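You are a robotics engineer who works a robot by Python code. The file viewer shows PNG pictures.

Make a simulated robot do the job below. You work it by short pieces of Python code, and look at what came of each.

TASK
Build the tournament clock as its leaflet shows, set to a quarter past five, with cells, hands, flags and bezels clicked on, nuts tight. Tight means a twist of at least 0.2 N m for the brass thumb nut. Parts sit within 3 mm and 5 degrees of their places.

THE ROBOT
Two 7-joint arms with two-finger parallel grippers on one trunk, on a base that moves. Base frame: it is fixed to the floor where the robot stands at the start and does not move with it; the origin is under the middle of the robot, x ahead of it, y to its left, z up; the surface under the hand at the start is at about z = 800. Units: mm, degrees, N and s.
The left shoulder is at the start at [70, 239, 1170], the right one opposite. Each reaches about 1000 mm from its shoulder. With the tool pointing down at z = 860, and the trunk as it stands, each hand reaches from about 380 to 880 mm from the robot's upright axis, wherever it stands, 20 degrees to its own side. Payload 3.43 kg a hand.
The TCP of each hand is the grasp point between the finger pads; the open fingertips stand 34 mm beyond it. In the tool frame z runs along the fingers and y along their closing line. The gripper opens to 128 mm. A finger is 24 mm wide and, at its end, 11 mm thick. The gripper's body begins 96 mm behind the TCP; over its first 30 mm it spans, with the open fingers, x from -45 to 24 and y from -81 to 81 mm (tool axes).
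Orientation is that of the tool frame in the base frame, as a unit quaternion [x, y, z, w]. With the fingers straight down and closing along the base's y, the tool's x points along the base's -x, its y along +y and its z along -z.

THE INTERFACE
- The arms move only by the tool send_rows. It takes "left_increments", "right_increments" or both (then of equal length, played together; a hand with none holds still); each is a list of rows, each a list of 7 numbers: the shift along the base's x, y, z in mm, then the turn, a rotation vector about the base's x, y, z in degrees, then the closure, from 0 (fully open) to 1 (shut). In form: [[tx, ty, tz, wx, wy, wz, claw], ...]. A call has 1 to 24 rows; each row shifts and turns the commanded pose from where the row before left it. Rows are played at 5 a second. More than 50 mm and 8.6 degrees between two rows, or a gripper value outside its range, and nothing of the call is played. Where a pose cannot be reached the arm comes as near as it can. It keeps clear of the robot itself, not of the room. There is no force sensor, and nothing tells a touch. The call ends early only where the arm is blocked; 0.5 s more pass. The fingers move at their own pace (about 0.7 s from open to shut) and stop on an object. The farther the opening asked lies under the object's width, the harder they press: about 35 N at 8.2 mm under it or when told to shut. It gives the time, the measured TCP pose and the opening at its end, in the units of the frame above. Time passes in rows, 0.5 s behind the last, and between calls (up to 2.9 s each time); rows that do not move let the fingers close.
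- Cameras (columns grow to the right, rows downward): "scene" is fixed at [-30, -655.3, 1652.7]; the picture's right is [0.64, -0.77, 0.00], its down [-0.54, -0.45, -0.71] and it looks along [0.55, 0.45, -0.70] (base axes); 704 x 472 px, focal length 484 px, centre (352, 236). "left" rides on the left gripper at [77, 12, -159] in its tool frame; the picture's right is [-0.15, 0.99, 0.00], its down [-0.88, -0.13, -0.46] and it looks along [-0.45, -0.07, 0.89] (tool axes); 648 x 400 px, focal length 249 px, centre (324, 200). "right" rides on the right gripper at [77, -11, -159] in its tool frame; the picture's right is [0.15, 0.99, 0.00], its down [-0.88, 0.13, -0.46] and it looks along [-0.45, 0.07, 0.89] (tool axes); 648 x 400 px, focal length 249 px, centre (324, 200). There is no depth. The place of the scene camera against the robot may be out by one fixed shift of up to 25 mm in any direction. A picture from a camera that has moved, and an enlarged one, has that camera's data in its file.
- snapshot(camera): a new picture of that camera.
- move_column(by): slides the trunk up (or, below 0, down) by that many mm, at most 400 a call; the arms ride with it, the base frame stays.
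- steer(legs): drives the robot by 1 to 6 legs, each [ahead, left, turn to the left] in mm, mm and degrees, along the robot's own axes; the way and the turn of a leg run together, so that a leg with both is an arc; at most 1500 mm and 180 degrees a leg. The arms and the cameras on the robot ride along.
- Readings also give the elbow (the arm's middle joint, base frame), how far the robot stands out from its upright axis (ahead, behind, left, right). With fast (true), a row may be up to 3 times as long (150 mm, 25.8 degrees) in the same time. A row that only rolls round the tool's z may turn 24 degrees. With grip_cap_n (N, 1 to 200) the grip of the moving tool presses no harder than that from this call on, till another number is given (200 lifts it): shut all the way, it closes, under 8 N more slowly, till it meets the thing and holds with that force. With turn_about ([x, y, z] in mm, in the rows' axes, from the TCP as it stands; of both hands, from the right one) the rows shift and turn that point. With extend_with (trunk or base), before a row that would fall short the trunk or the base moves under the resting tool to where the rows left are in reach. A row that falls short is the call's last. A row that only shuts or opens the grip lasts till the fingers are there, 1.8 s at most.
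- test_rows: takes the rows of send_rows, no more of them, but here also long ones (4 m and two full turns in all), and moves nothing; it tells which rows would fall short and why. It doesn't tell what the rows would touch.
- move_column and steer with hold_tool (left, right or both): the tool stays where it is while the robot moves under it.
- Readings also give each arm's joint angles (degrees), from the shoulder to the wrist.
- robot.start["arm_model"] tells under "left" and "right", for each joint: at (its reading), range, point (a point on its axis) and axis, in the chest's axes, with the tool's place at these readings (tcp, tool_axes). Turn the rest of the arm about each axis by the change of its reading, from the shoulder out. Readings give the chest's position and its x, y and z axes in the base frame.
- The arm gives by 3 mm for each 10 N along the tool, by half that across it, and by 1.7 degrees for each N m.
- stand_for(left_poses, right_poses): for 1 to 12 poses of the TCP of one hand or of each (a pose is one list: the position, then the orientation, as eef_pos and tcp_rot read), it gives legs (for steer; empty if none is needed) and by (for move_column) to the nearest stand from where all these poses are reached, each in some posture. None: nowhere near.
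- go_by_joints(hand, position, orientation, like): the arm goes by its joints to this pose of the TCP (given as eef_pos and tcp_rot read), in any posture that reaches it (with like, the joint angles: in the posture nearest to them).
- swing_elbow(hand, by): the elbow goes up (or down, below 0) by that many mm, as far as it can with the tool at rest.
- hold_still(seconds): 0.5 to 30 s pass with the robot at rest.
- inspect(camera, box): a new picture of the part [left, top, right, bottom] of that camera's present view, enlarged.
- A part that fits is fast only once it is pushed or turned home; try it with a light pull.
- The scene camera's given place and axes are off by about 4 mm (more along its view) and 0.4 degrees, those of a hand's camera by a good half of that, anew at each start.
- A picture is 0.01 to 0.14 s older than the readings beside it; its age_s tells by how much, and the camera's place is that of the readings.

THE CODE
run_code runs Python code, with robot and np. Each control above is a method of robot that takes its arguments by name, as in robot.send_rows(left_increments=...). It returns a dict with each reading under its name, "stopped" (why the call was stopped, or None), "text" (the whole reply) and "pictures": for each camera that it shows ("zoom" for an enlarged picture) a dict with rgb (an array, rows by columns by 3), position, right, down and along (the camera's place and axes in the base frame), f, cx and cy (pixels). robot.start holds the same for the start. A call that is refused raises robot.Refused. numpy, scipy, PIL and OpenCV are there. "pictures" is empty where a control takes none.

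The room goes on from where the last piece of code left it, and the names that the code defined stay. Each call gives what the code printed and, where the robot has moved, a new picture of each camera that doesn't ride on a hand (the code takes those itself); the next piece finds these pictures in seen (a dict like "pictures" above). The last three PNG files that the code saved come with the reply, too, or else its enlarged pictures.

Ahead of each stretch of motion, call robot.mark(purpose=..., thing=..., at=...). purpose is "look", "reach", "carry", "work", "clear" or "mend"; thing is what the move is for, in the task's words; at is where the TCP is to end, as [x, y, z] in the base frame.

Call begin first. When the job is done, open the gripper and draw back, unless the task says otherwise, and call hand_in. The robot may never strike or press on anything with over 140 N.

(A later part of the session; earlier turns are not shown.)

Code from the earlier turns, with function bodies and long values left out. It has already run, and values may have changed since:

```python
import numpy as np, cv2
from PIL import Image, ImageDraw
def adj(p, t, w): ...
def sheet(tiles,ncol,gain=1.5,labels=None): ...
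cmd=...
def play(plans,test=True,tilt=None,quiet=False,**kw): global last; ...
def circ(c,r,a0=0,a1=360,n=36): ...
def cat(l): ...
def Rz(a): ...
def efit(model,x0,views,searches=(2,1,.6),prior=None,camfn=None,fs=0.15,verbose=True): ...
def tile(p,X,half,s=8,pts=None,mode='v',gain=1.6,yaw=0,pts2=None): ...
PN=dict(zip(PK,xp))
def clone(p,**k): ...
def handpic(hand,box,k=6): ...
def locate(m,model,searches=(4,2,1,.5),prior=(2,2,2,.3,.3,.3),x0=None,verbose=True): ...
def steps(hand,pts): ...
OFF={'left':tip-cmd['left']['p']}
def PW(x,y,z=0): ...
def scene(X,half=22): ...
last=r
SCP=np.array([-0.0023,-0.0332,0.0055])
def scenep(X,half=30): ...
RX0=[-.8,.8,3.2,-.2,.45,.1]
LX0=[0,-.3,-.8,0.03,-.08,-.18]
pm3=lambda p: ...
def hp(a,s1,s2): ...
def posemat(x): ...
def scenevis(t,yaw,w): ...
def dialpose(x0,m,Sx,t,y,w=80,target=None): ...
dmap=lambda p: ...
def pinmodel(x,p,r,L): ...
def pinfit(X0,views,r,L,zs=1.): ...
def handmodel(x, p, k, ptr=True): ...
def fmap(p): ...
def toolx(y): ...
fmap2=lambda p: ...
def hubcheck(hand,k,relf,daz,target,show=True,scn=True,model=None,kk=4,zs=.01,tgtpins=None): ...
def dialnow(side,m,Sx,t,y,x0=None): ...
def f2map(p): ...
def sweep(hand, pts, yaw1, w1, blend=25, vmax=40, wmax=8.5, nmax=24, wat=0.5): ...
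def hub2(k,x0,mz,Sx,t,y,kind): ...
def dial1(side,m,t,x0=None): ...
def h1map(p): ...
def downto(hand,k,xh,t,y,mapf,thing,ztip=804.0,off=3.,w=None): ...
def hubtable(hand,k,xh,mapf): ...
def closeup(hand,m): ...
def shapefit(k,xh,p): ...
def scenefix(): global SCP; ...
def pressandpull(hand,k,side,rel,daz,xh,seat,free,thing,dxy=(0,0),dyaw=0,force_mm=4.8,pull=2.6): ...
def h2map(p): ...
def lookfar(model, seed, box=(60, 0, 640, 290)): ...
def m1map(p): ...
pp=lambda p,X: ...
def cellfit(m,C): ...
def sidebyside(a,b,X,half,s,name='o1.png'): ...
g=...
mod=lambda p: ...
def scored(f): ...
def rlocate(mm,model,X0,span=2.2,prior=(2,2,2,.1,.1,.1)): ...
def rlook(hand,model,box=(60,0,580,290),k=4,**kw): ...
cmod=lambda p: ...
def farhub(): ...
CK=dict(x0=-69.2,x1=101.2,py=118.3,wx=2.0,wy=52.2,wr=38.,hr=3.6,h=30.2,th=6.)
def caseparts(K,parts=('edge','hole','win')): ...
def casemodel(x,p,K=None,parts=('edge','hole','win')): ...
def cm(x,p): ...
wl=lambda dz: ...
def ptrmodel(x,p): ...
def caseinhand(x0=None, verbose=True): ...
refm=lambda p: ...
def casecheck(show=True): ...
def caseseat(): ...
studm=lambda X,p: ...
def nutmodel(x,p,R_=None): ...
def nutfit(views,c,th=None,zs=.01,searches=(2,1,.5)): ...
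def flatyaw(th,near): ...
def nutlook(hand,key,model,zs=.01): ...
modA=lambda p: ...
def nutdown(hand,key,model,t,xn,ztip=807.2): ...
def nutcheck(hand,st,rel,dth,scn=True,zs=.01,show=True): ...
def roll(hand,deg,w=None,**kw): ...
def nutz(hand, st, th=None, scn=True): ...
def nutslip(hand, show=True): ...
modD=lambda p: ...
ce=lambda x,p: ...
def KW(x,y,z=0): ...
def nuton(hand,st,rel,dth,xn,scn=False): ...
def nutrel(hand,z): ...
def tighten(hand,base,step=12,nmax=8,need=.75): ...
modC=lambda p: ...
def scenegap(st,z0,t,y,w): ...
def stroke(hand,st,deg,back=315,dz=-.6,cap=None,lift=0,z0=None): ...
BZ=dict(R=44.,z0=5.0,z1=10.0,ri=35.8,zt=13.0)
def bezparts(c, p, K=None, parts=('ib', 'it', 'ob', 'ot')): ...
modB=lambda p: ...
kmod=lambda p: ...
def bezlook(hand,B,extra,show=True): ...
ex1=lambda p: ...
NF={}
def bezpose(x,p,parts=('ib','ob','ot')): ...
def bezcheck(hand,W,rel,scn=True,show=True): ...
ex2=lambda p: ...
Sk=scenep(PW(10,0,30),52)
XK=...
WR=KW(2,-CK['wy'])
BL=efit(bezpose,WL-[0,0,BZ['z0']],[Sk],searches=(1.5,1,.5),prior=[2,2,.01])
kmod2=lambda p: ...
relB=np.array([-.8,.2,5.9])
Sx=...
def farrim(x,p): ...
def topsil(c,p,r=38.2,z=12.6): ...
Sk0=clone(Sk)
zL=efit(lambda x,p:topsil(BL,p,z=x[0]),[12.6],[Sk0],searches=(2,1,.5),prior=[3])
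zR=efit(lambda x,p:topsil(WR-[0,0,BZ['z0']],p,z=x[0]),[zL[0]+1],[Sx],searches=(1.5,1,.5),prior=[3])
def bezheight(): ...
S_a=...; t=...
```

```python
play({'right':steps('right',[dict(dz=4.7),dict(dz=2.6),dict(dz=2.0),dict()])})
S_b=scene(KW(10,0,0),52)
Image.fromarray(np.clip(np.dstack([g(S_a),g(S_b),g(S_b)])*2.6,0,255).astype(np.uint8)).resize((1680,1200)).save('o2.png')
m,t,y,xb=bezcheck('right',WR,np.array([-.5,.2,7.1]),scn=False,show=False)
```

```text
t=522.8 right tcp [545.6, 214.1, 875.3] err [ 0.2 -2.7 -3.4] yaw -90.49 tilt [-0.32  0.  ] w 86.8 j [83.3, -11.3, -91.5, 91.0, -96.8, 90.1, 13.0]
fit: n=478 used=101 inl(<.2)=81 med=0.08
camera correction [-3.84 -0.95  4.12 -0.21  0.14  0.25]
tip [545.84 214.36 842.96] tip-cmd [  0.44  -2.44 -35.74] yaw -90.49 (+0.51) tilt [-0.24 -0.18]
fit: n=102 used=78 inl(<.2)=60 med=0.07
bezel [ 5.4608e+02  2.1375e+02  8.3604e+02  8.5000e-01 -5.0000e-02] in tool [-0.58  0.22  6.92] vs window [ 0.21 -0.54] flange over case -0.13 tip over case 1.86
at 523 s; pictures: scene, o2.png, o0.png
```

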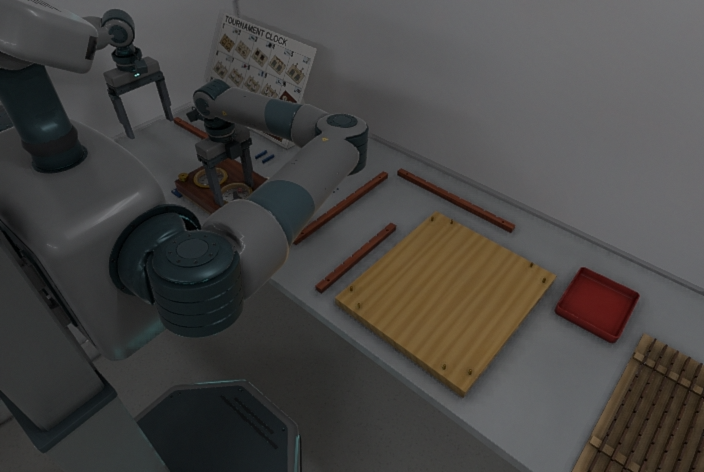

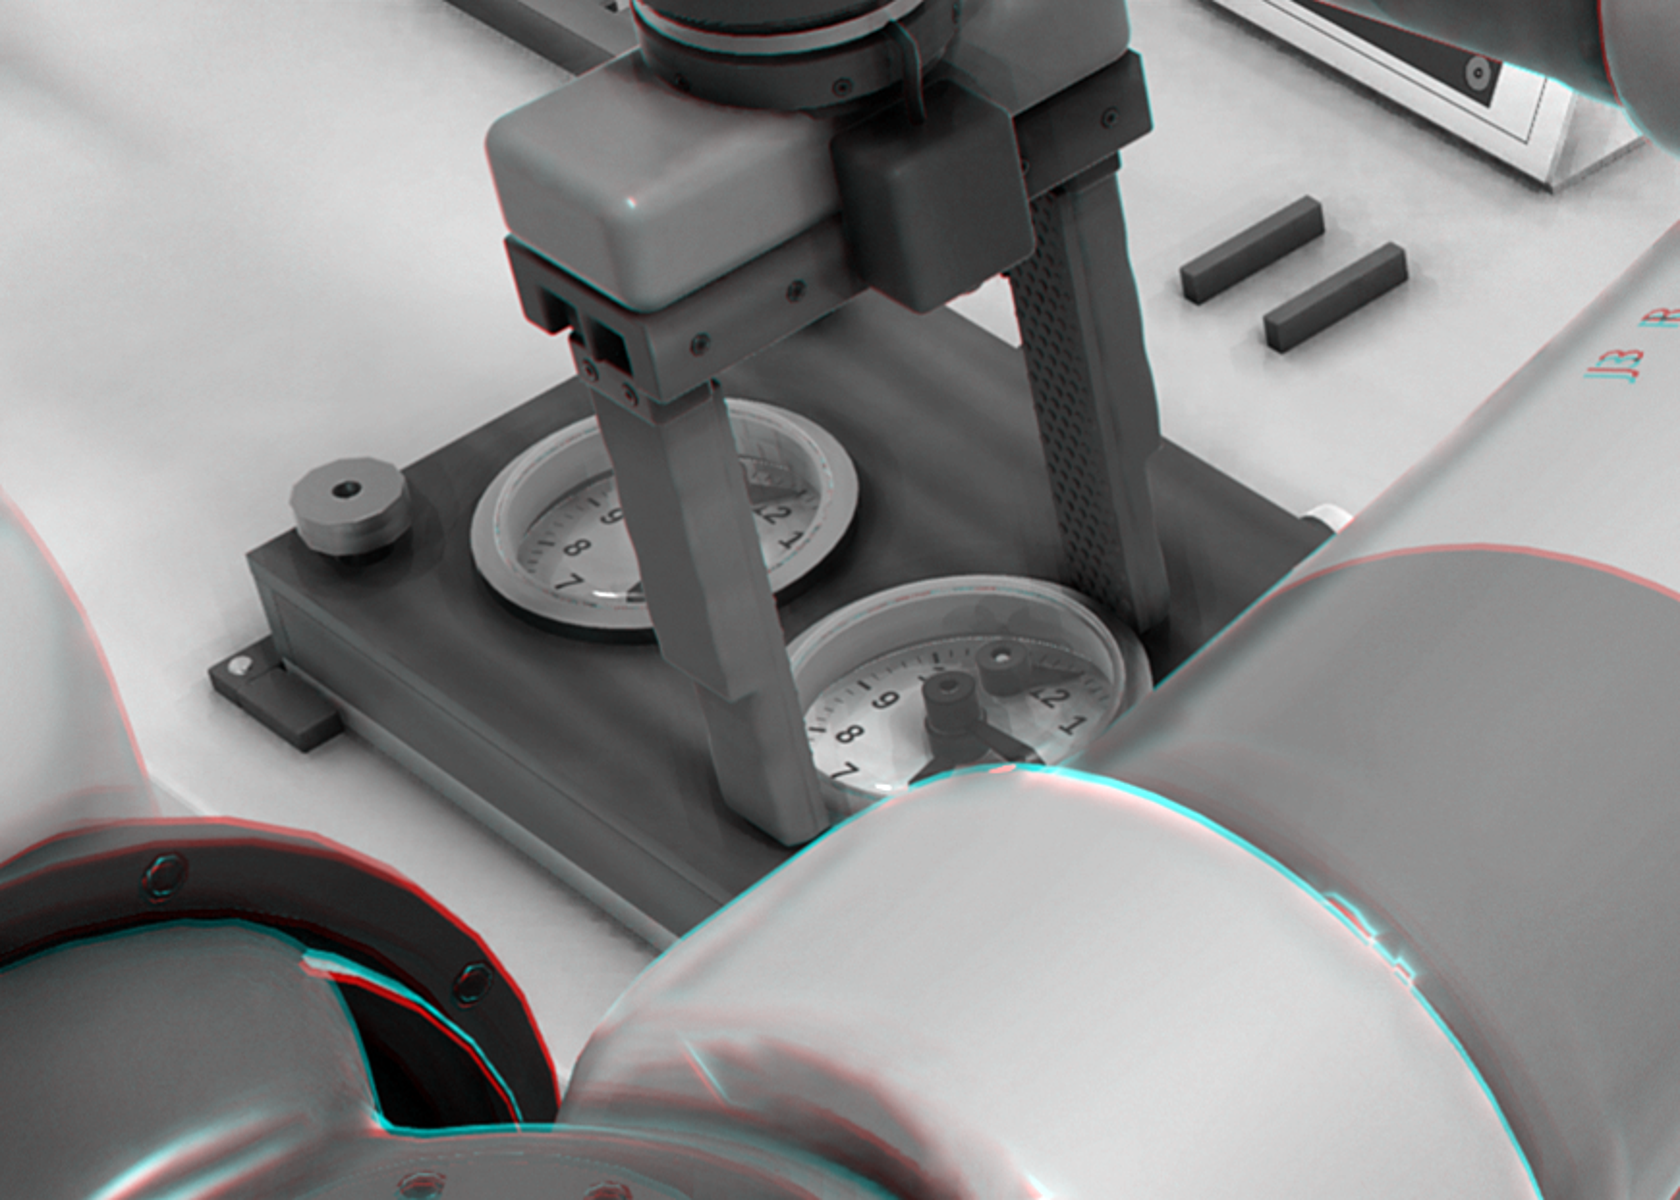

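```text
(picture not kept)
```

```python
robot.mark(purpose='clear',thing='bezel',at=[640,-230,960])
play({'right':steps('right',[dict(dz=-3),dict(w=98),dict(dz=14)])},quiet=True)
p0=cmd['right']['p']
PR=sweep('right',[[p0[0],p0[1],935],[640,-230,960]],-91,128,blend=18,vmax=42)
PL=steps('left',[dict(w=128)])
play({'right':PR,'left':PL})
Sk=scenep(PW(10,0,30),52)
XK0=XK.copy(); XK=efit(lambda x,p:casemodel(x,p,parts=('edge',)),XK,[Sk],searches=(2,1,.5),prior=[3,3,.001,2]); print('XK',np.round(XK,2),np.round(XK0,2))
WL=KW(2,CK['wy']); WR=KW(2,-CK['wy']); BB=[]
for W in (WL,WR):
    b=efit(bezpose,W-[0,0,BZ['z0']],[Sk],searches=(1.5,1,.5),prior=[2,2,.01],verbose=False); BB.append(b)
    z=efit(lambda x,p:topsil(W-[0,0,BZ['z0']],p,z=x[0]),[zL[0]+.7],[Sk],searches=(1.5,1,.5),prior=[3],verbose=False)
    print('bezel vs window',np.round(b[:2]-W[:2],2),'over seat %.2f'%(z[0]-zL[0]))
for n in NF:
    c=XK[:3]+Rz(XK[3]-XK0[3])@(NF[n][:3]-XK0[:3])
    x=efit(nutmodel,[*c,NF[n][3]],[Sk],searches=(1.2,.8,.5,.4),prior=[.002,.002,3,20],verbose=False); print(n,'gap %.2f'%(x[2]-17.05-XK[2]),'turned since %.1f'%(x[3]-NF[n][3]))
sheet([tile(Sk,KW(10,0,-5),(160,95),6,gain=1.9)],1,1).save('o1.png')
```

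```text
t=527.4 right tcp [640.2, -235.1, 961.3] err [ 0.2 -5.1  1.3] yaw -90.49 tilt [-0.08 -0.08] w 125.7 j [87.4, 47.7, -81.4, 116.3, -88.9, 96.6, -20.9]
t=527.4 left tcp [527.4, 522.7, 957.4] err [-2.6  2.7 -2.6] yaw 89.19 tilt [0.   0.32] w 127.9 j [93.4, 87.9, -88.8, 118.6, -87.6, 94.1, -60.1]
fit: n=96 used=88 inl(<.2)=75 med=0.04
XK [544.72 266.49 841.09  -1.18] [544.92 266.51 841.09  -1.15]
bezel vs window [-0.08  0.12] over seat 0.05
bezel vs window [-0.07  0.25] over seat 0.35
NL gap -0.11 turned since -0.5
NR gap 0.16 turned since 1.5
FL gap 0.13 turned since 0.1
FR gap 0.04 turned since -0.2
at 527 s; pictures: scene, o1.png
```

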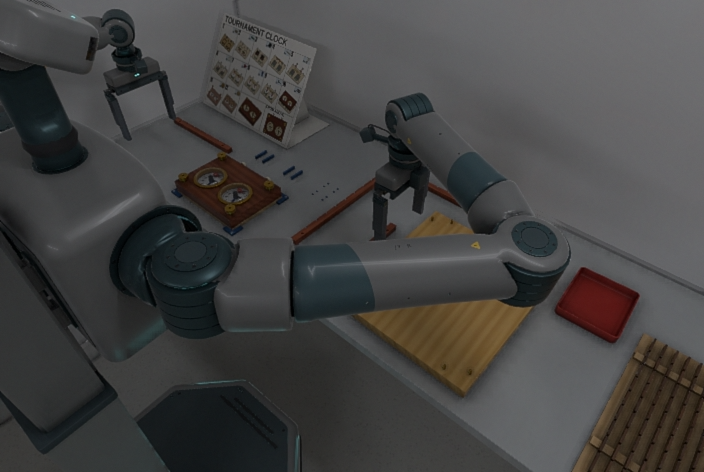

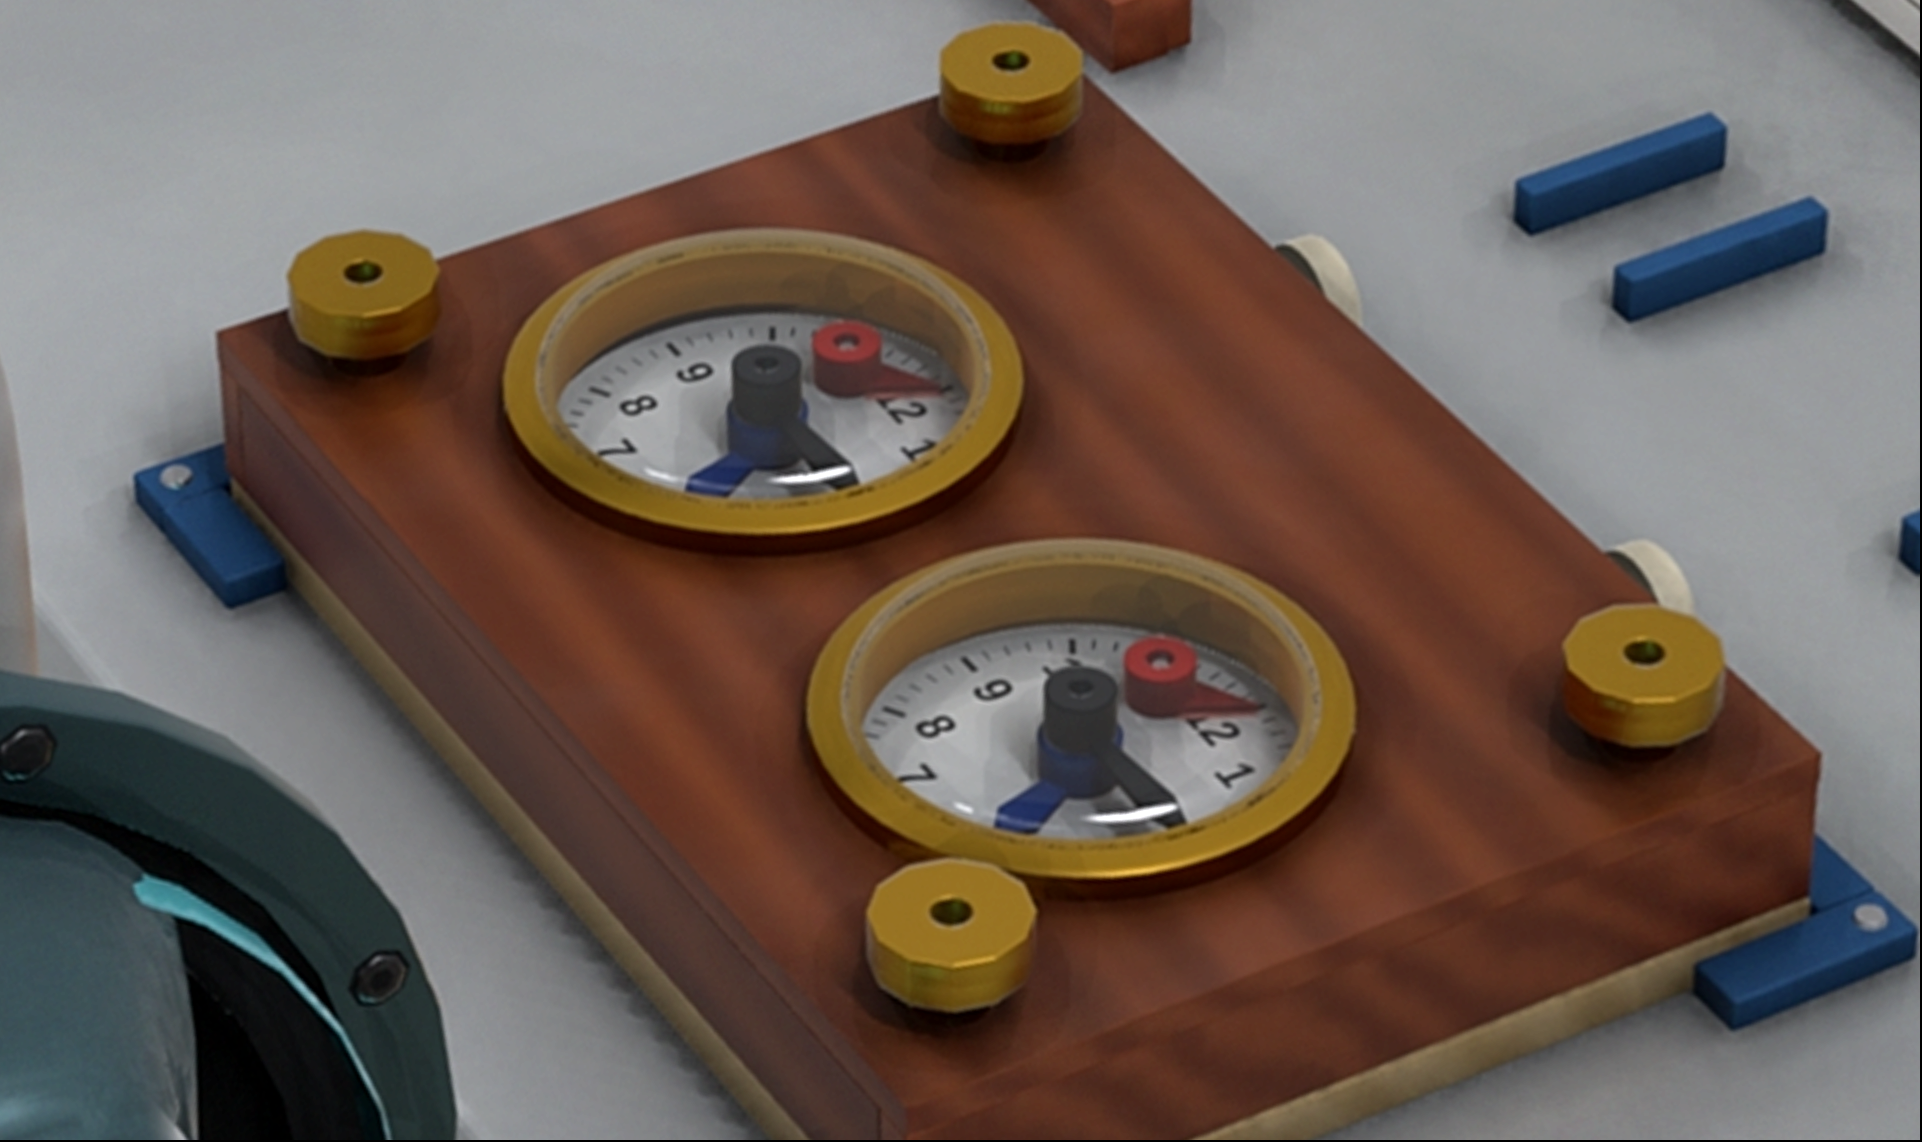

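```python
now=robot.snapshot(camera='scene')['pictures']['scene']; st=robot.start['pictures']['scene']
A=np.hstack([np.clip(st['rgb']*1.8,0,255),np.clip(now['rgb']*1.8,0,255)]).astype(np.uint8)
Image.fromarray(A).resize((1900,637)).save('o2.png')
T_=[]
for sy in (1,-1):
    X=PW(120,sy*52.2,14)
    for v in (Sx0 if 'Sx0' in globals() and 0 else Sx_pre if 'Sx_pre' in globals() else None,):
        pass
Spre=[v for k,v in globals().items() if k=='Lw2'][0]
Ln=adj(handpic('left',(0,0,648,300),3),LX0[:3],LX0[3:]); Rn=adj(handpic('right',(0,0,648,300),3),RX0[:3],RX0[3:])
# button heads: fitted in the left camera's picture from before the case, drawn in the present scene picture
def head(x,p,r=10.):
    a=np.radians(np.linspace(0,360,40,endpoint=False)); e1=Rz(PN['yaw'])@[0,1.,0]; e2=np.array([0,0,1.])
    return np.array(x[:3])+x[3]*(np.cos(a)[:,None]*e1+np.sin(a)[:,None]*e2),-np.sin(a)[:,None]*e1+np.cos(a)[:,None]*e2
for sy in (1,-1):
    X=PW(122,sy*52.2,14); T_+=[tile(Spre,X,(30,24),8,gain=1.8),tile(Sk,X,(30,24),8,gain=1.9)]
sheet(T_,4,1).save('o1.png')
Image.fromarray(np.clip(np.vstack([Ln['rgb'][::2,::2],Rn['rgb'][::2,::2]])*1.6,0,255).astype(np.uint8)).save('o3.png')
```

```text
at 527 s; pictures: o2.png, o1.png, o3.png
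```

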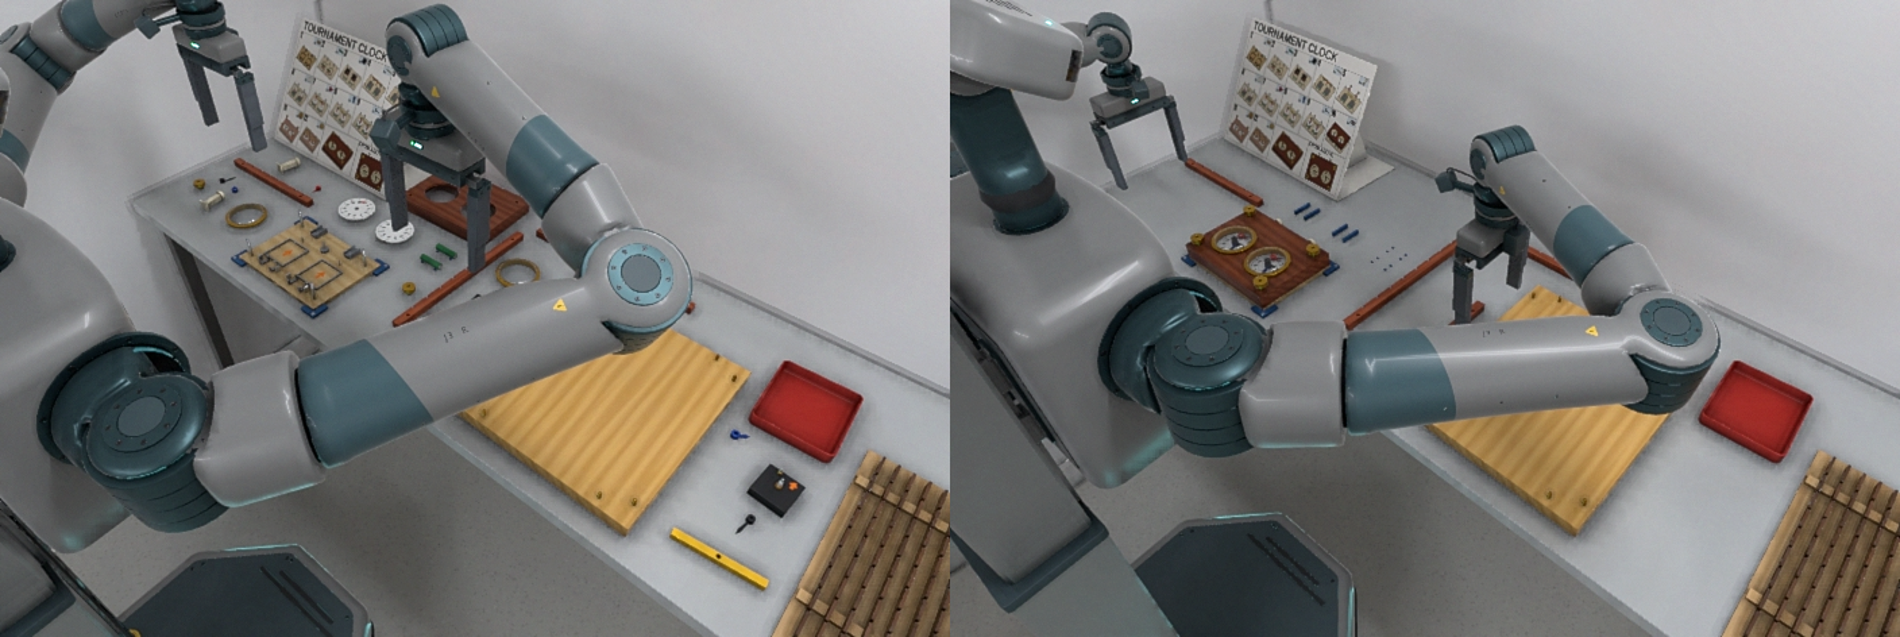

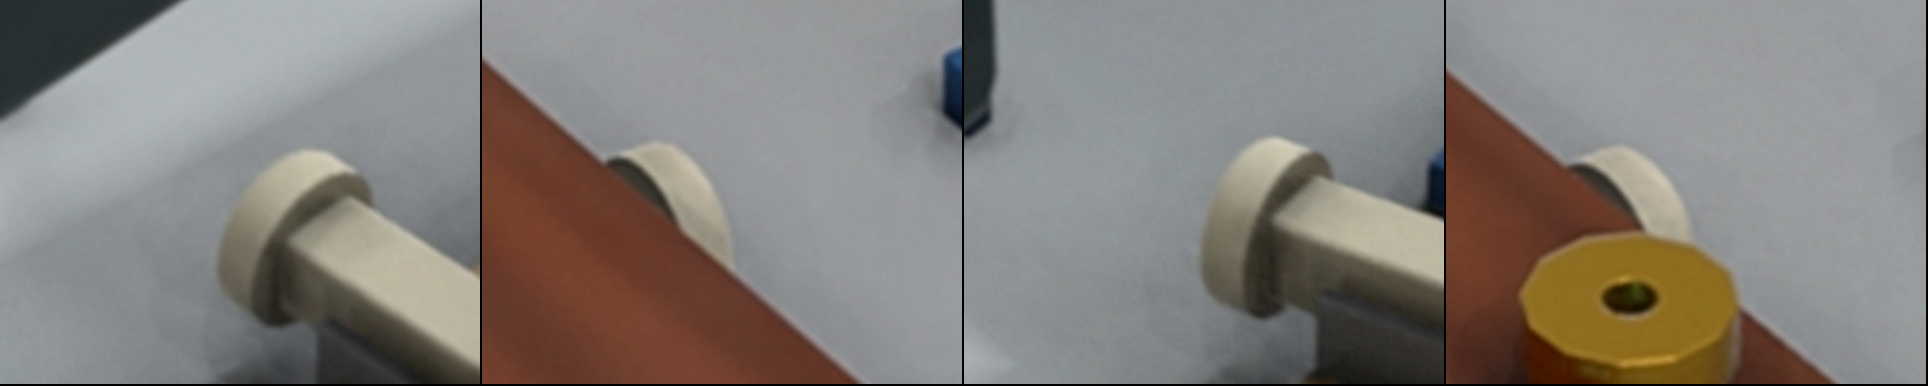

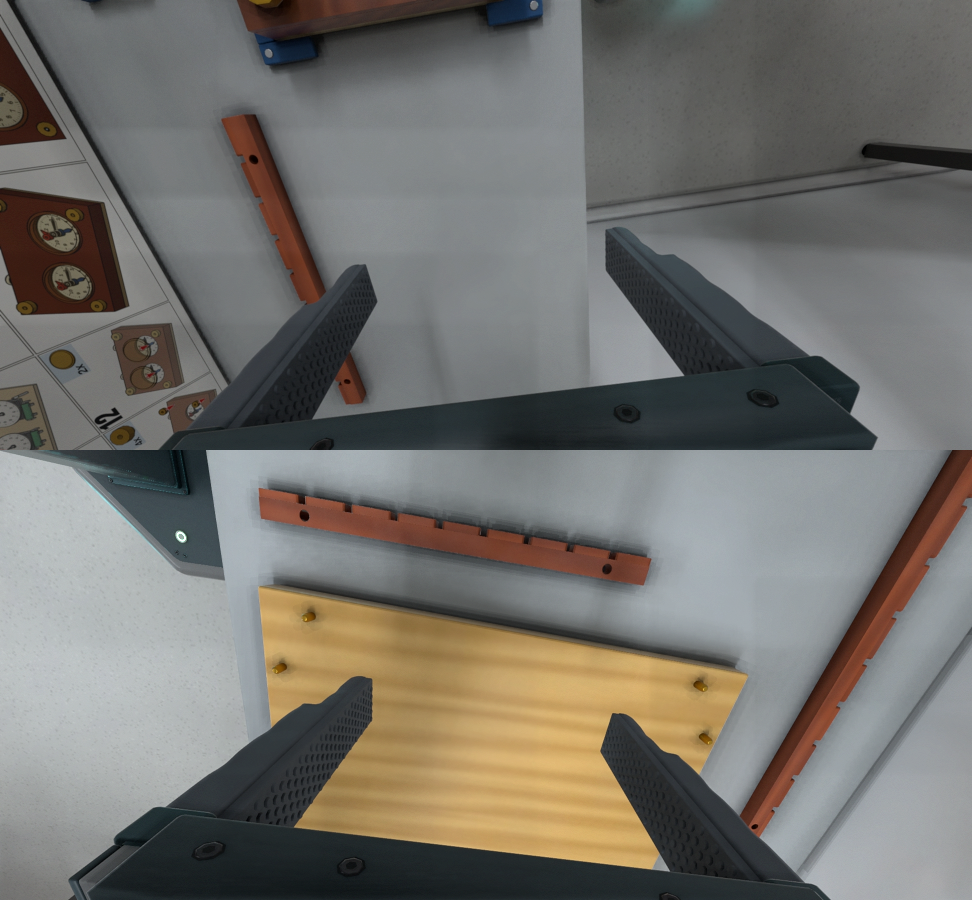

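```python
sheet([tile(Sk,PW(10,0,20),(130,75),6)],1,1).save('o1.png')
print(np.round((XK[:2]-PW(0,0)[:2]),2))
```

```text
[-0.81 -0.48]
at 527 s; pictures: o1.png
```

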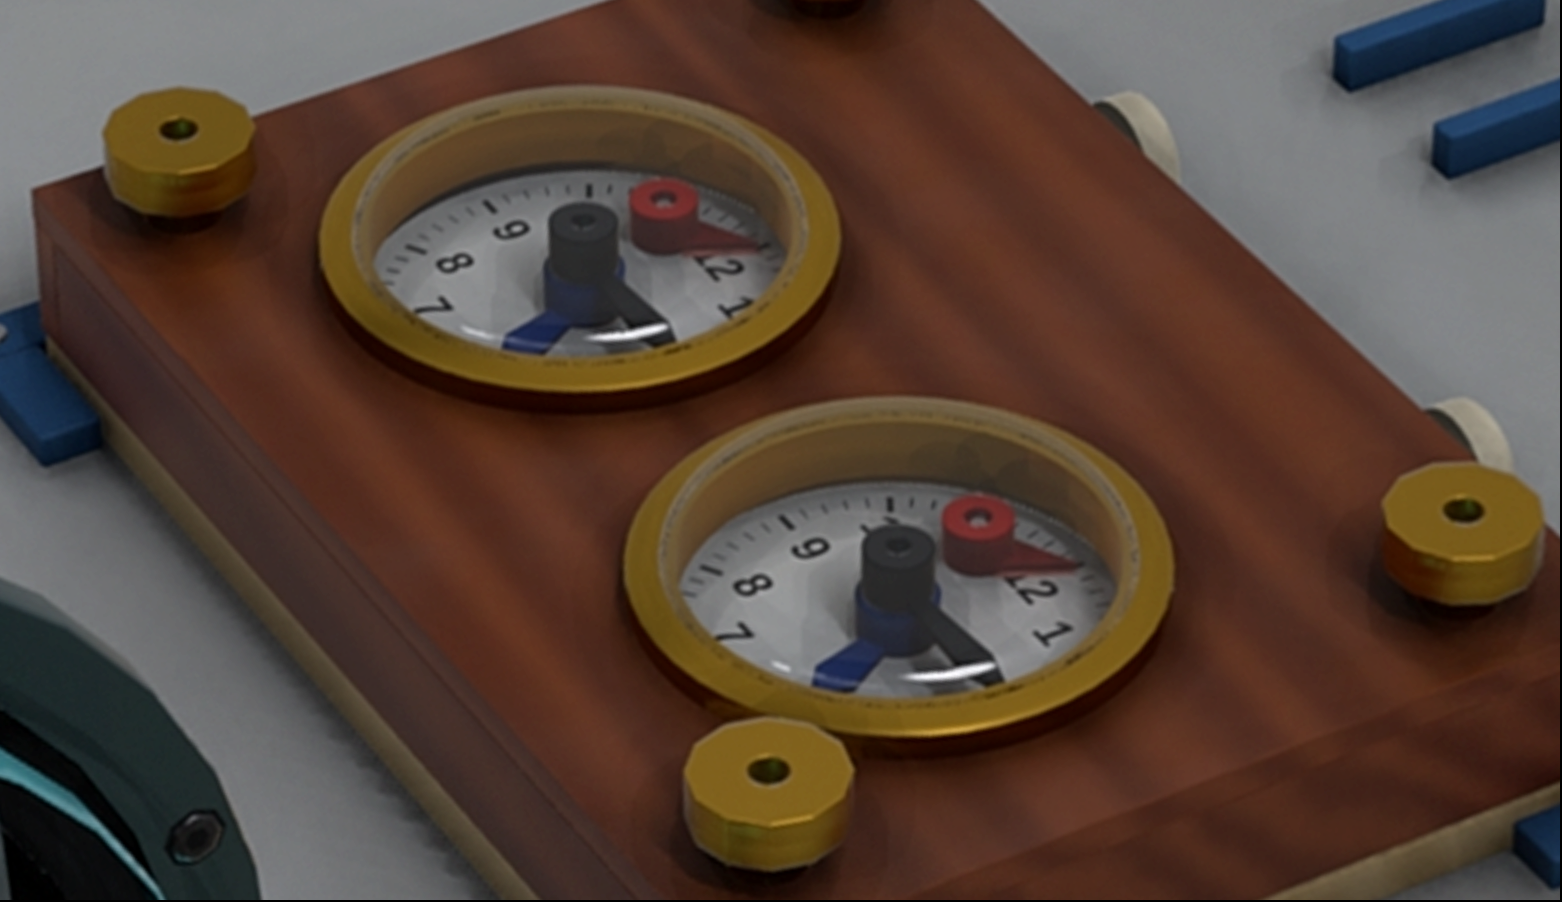

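Request:
hand_in()

```text
Handed in.
```

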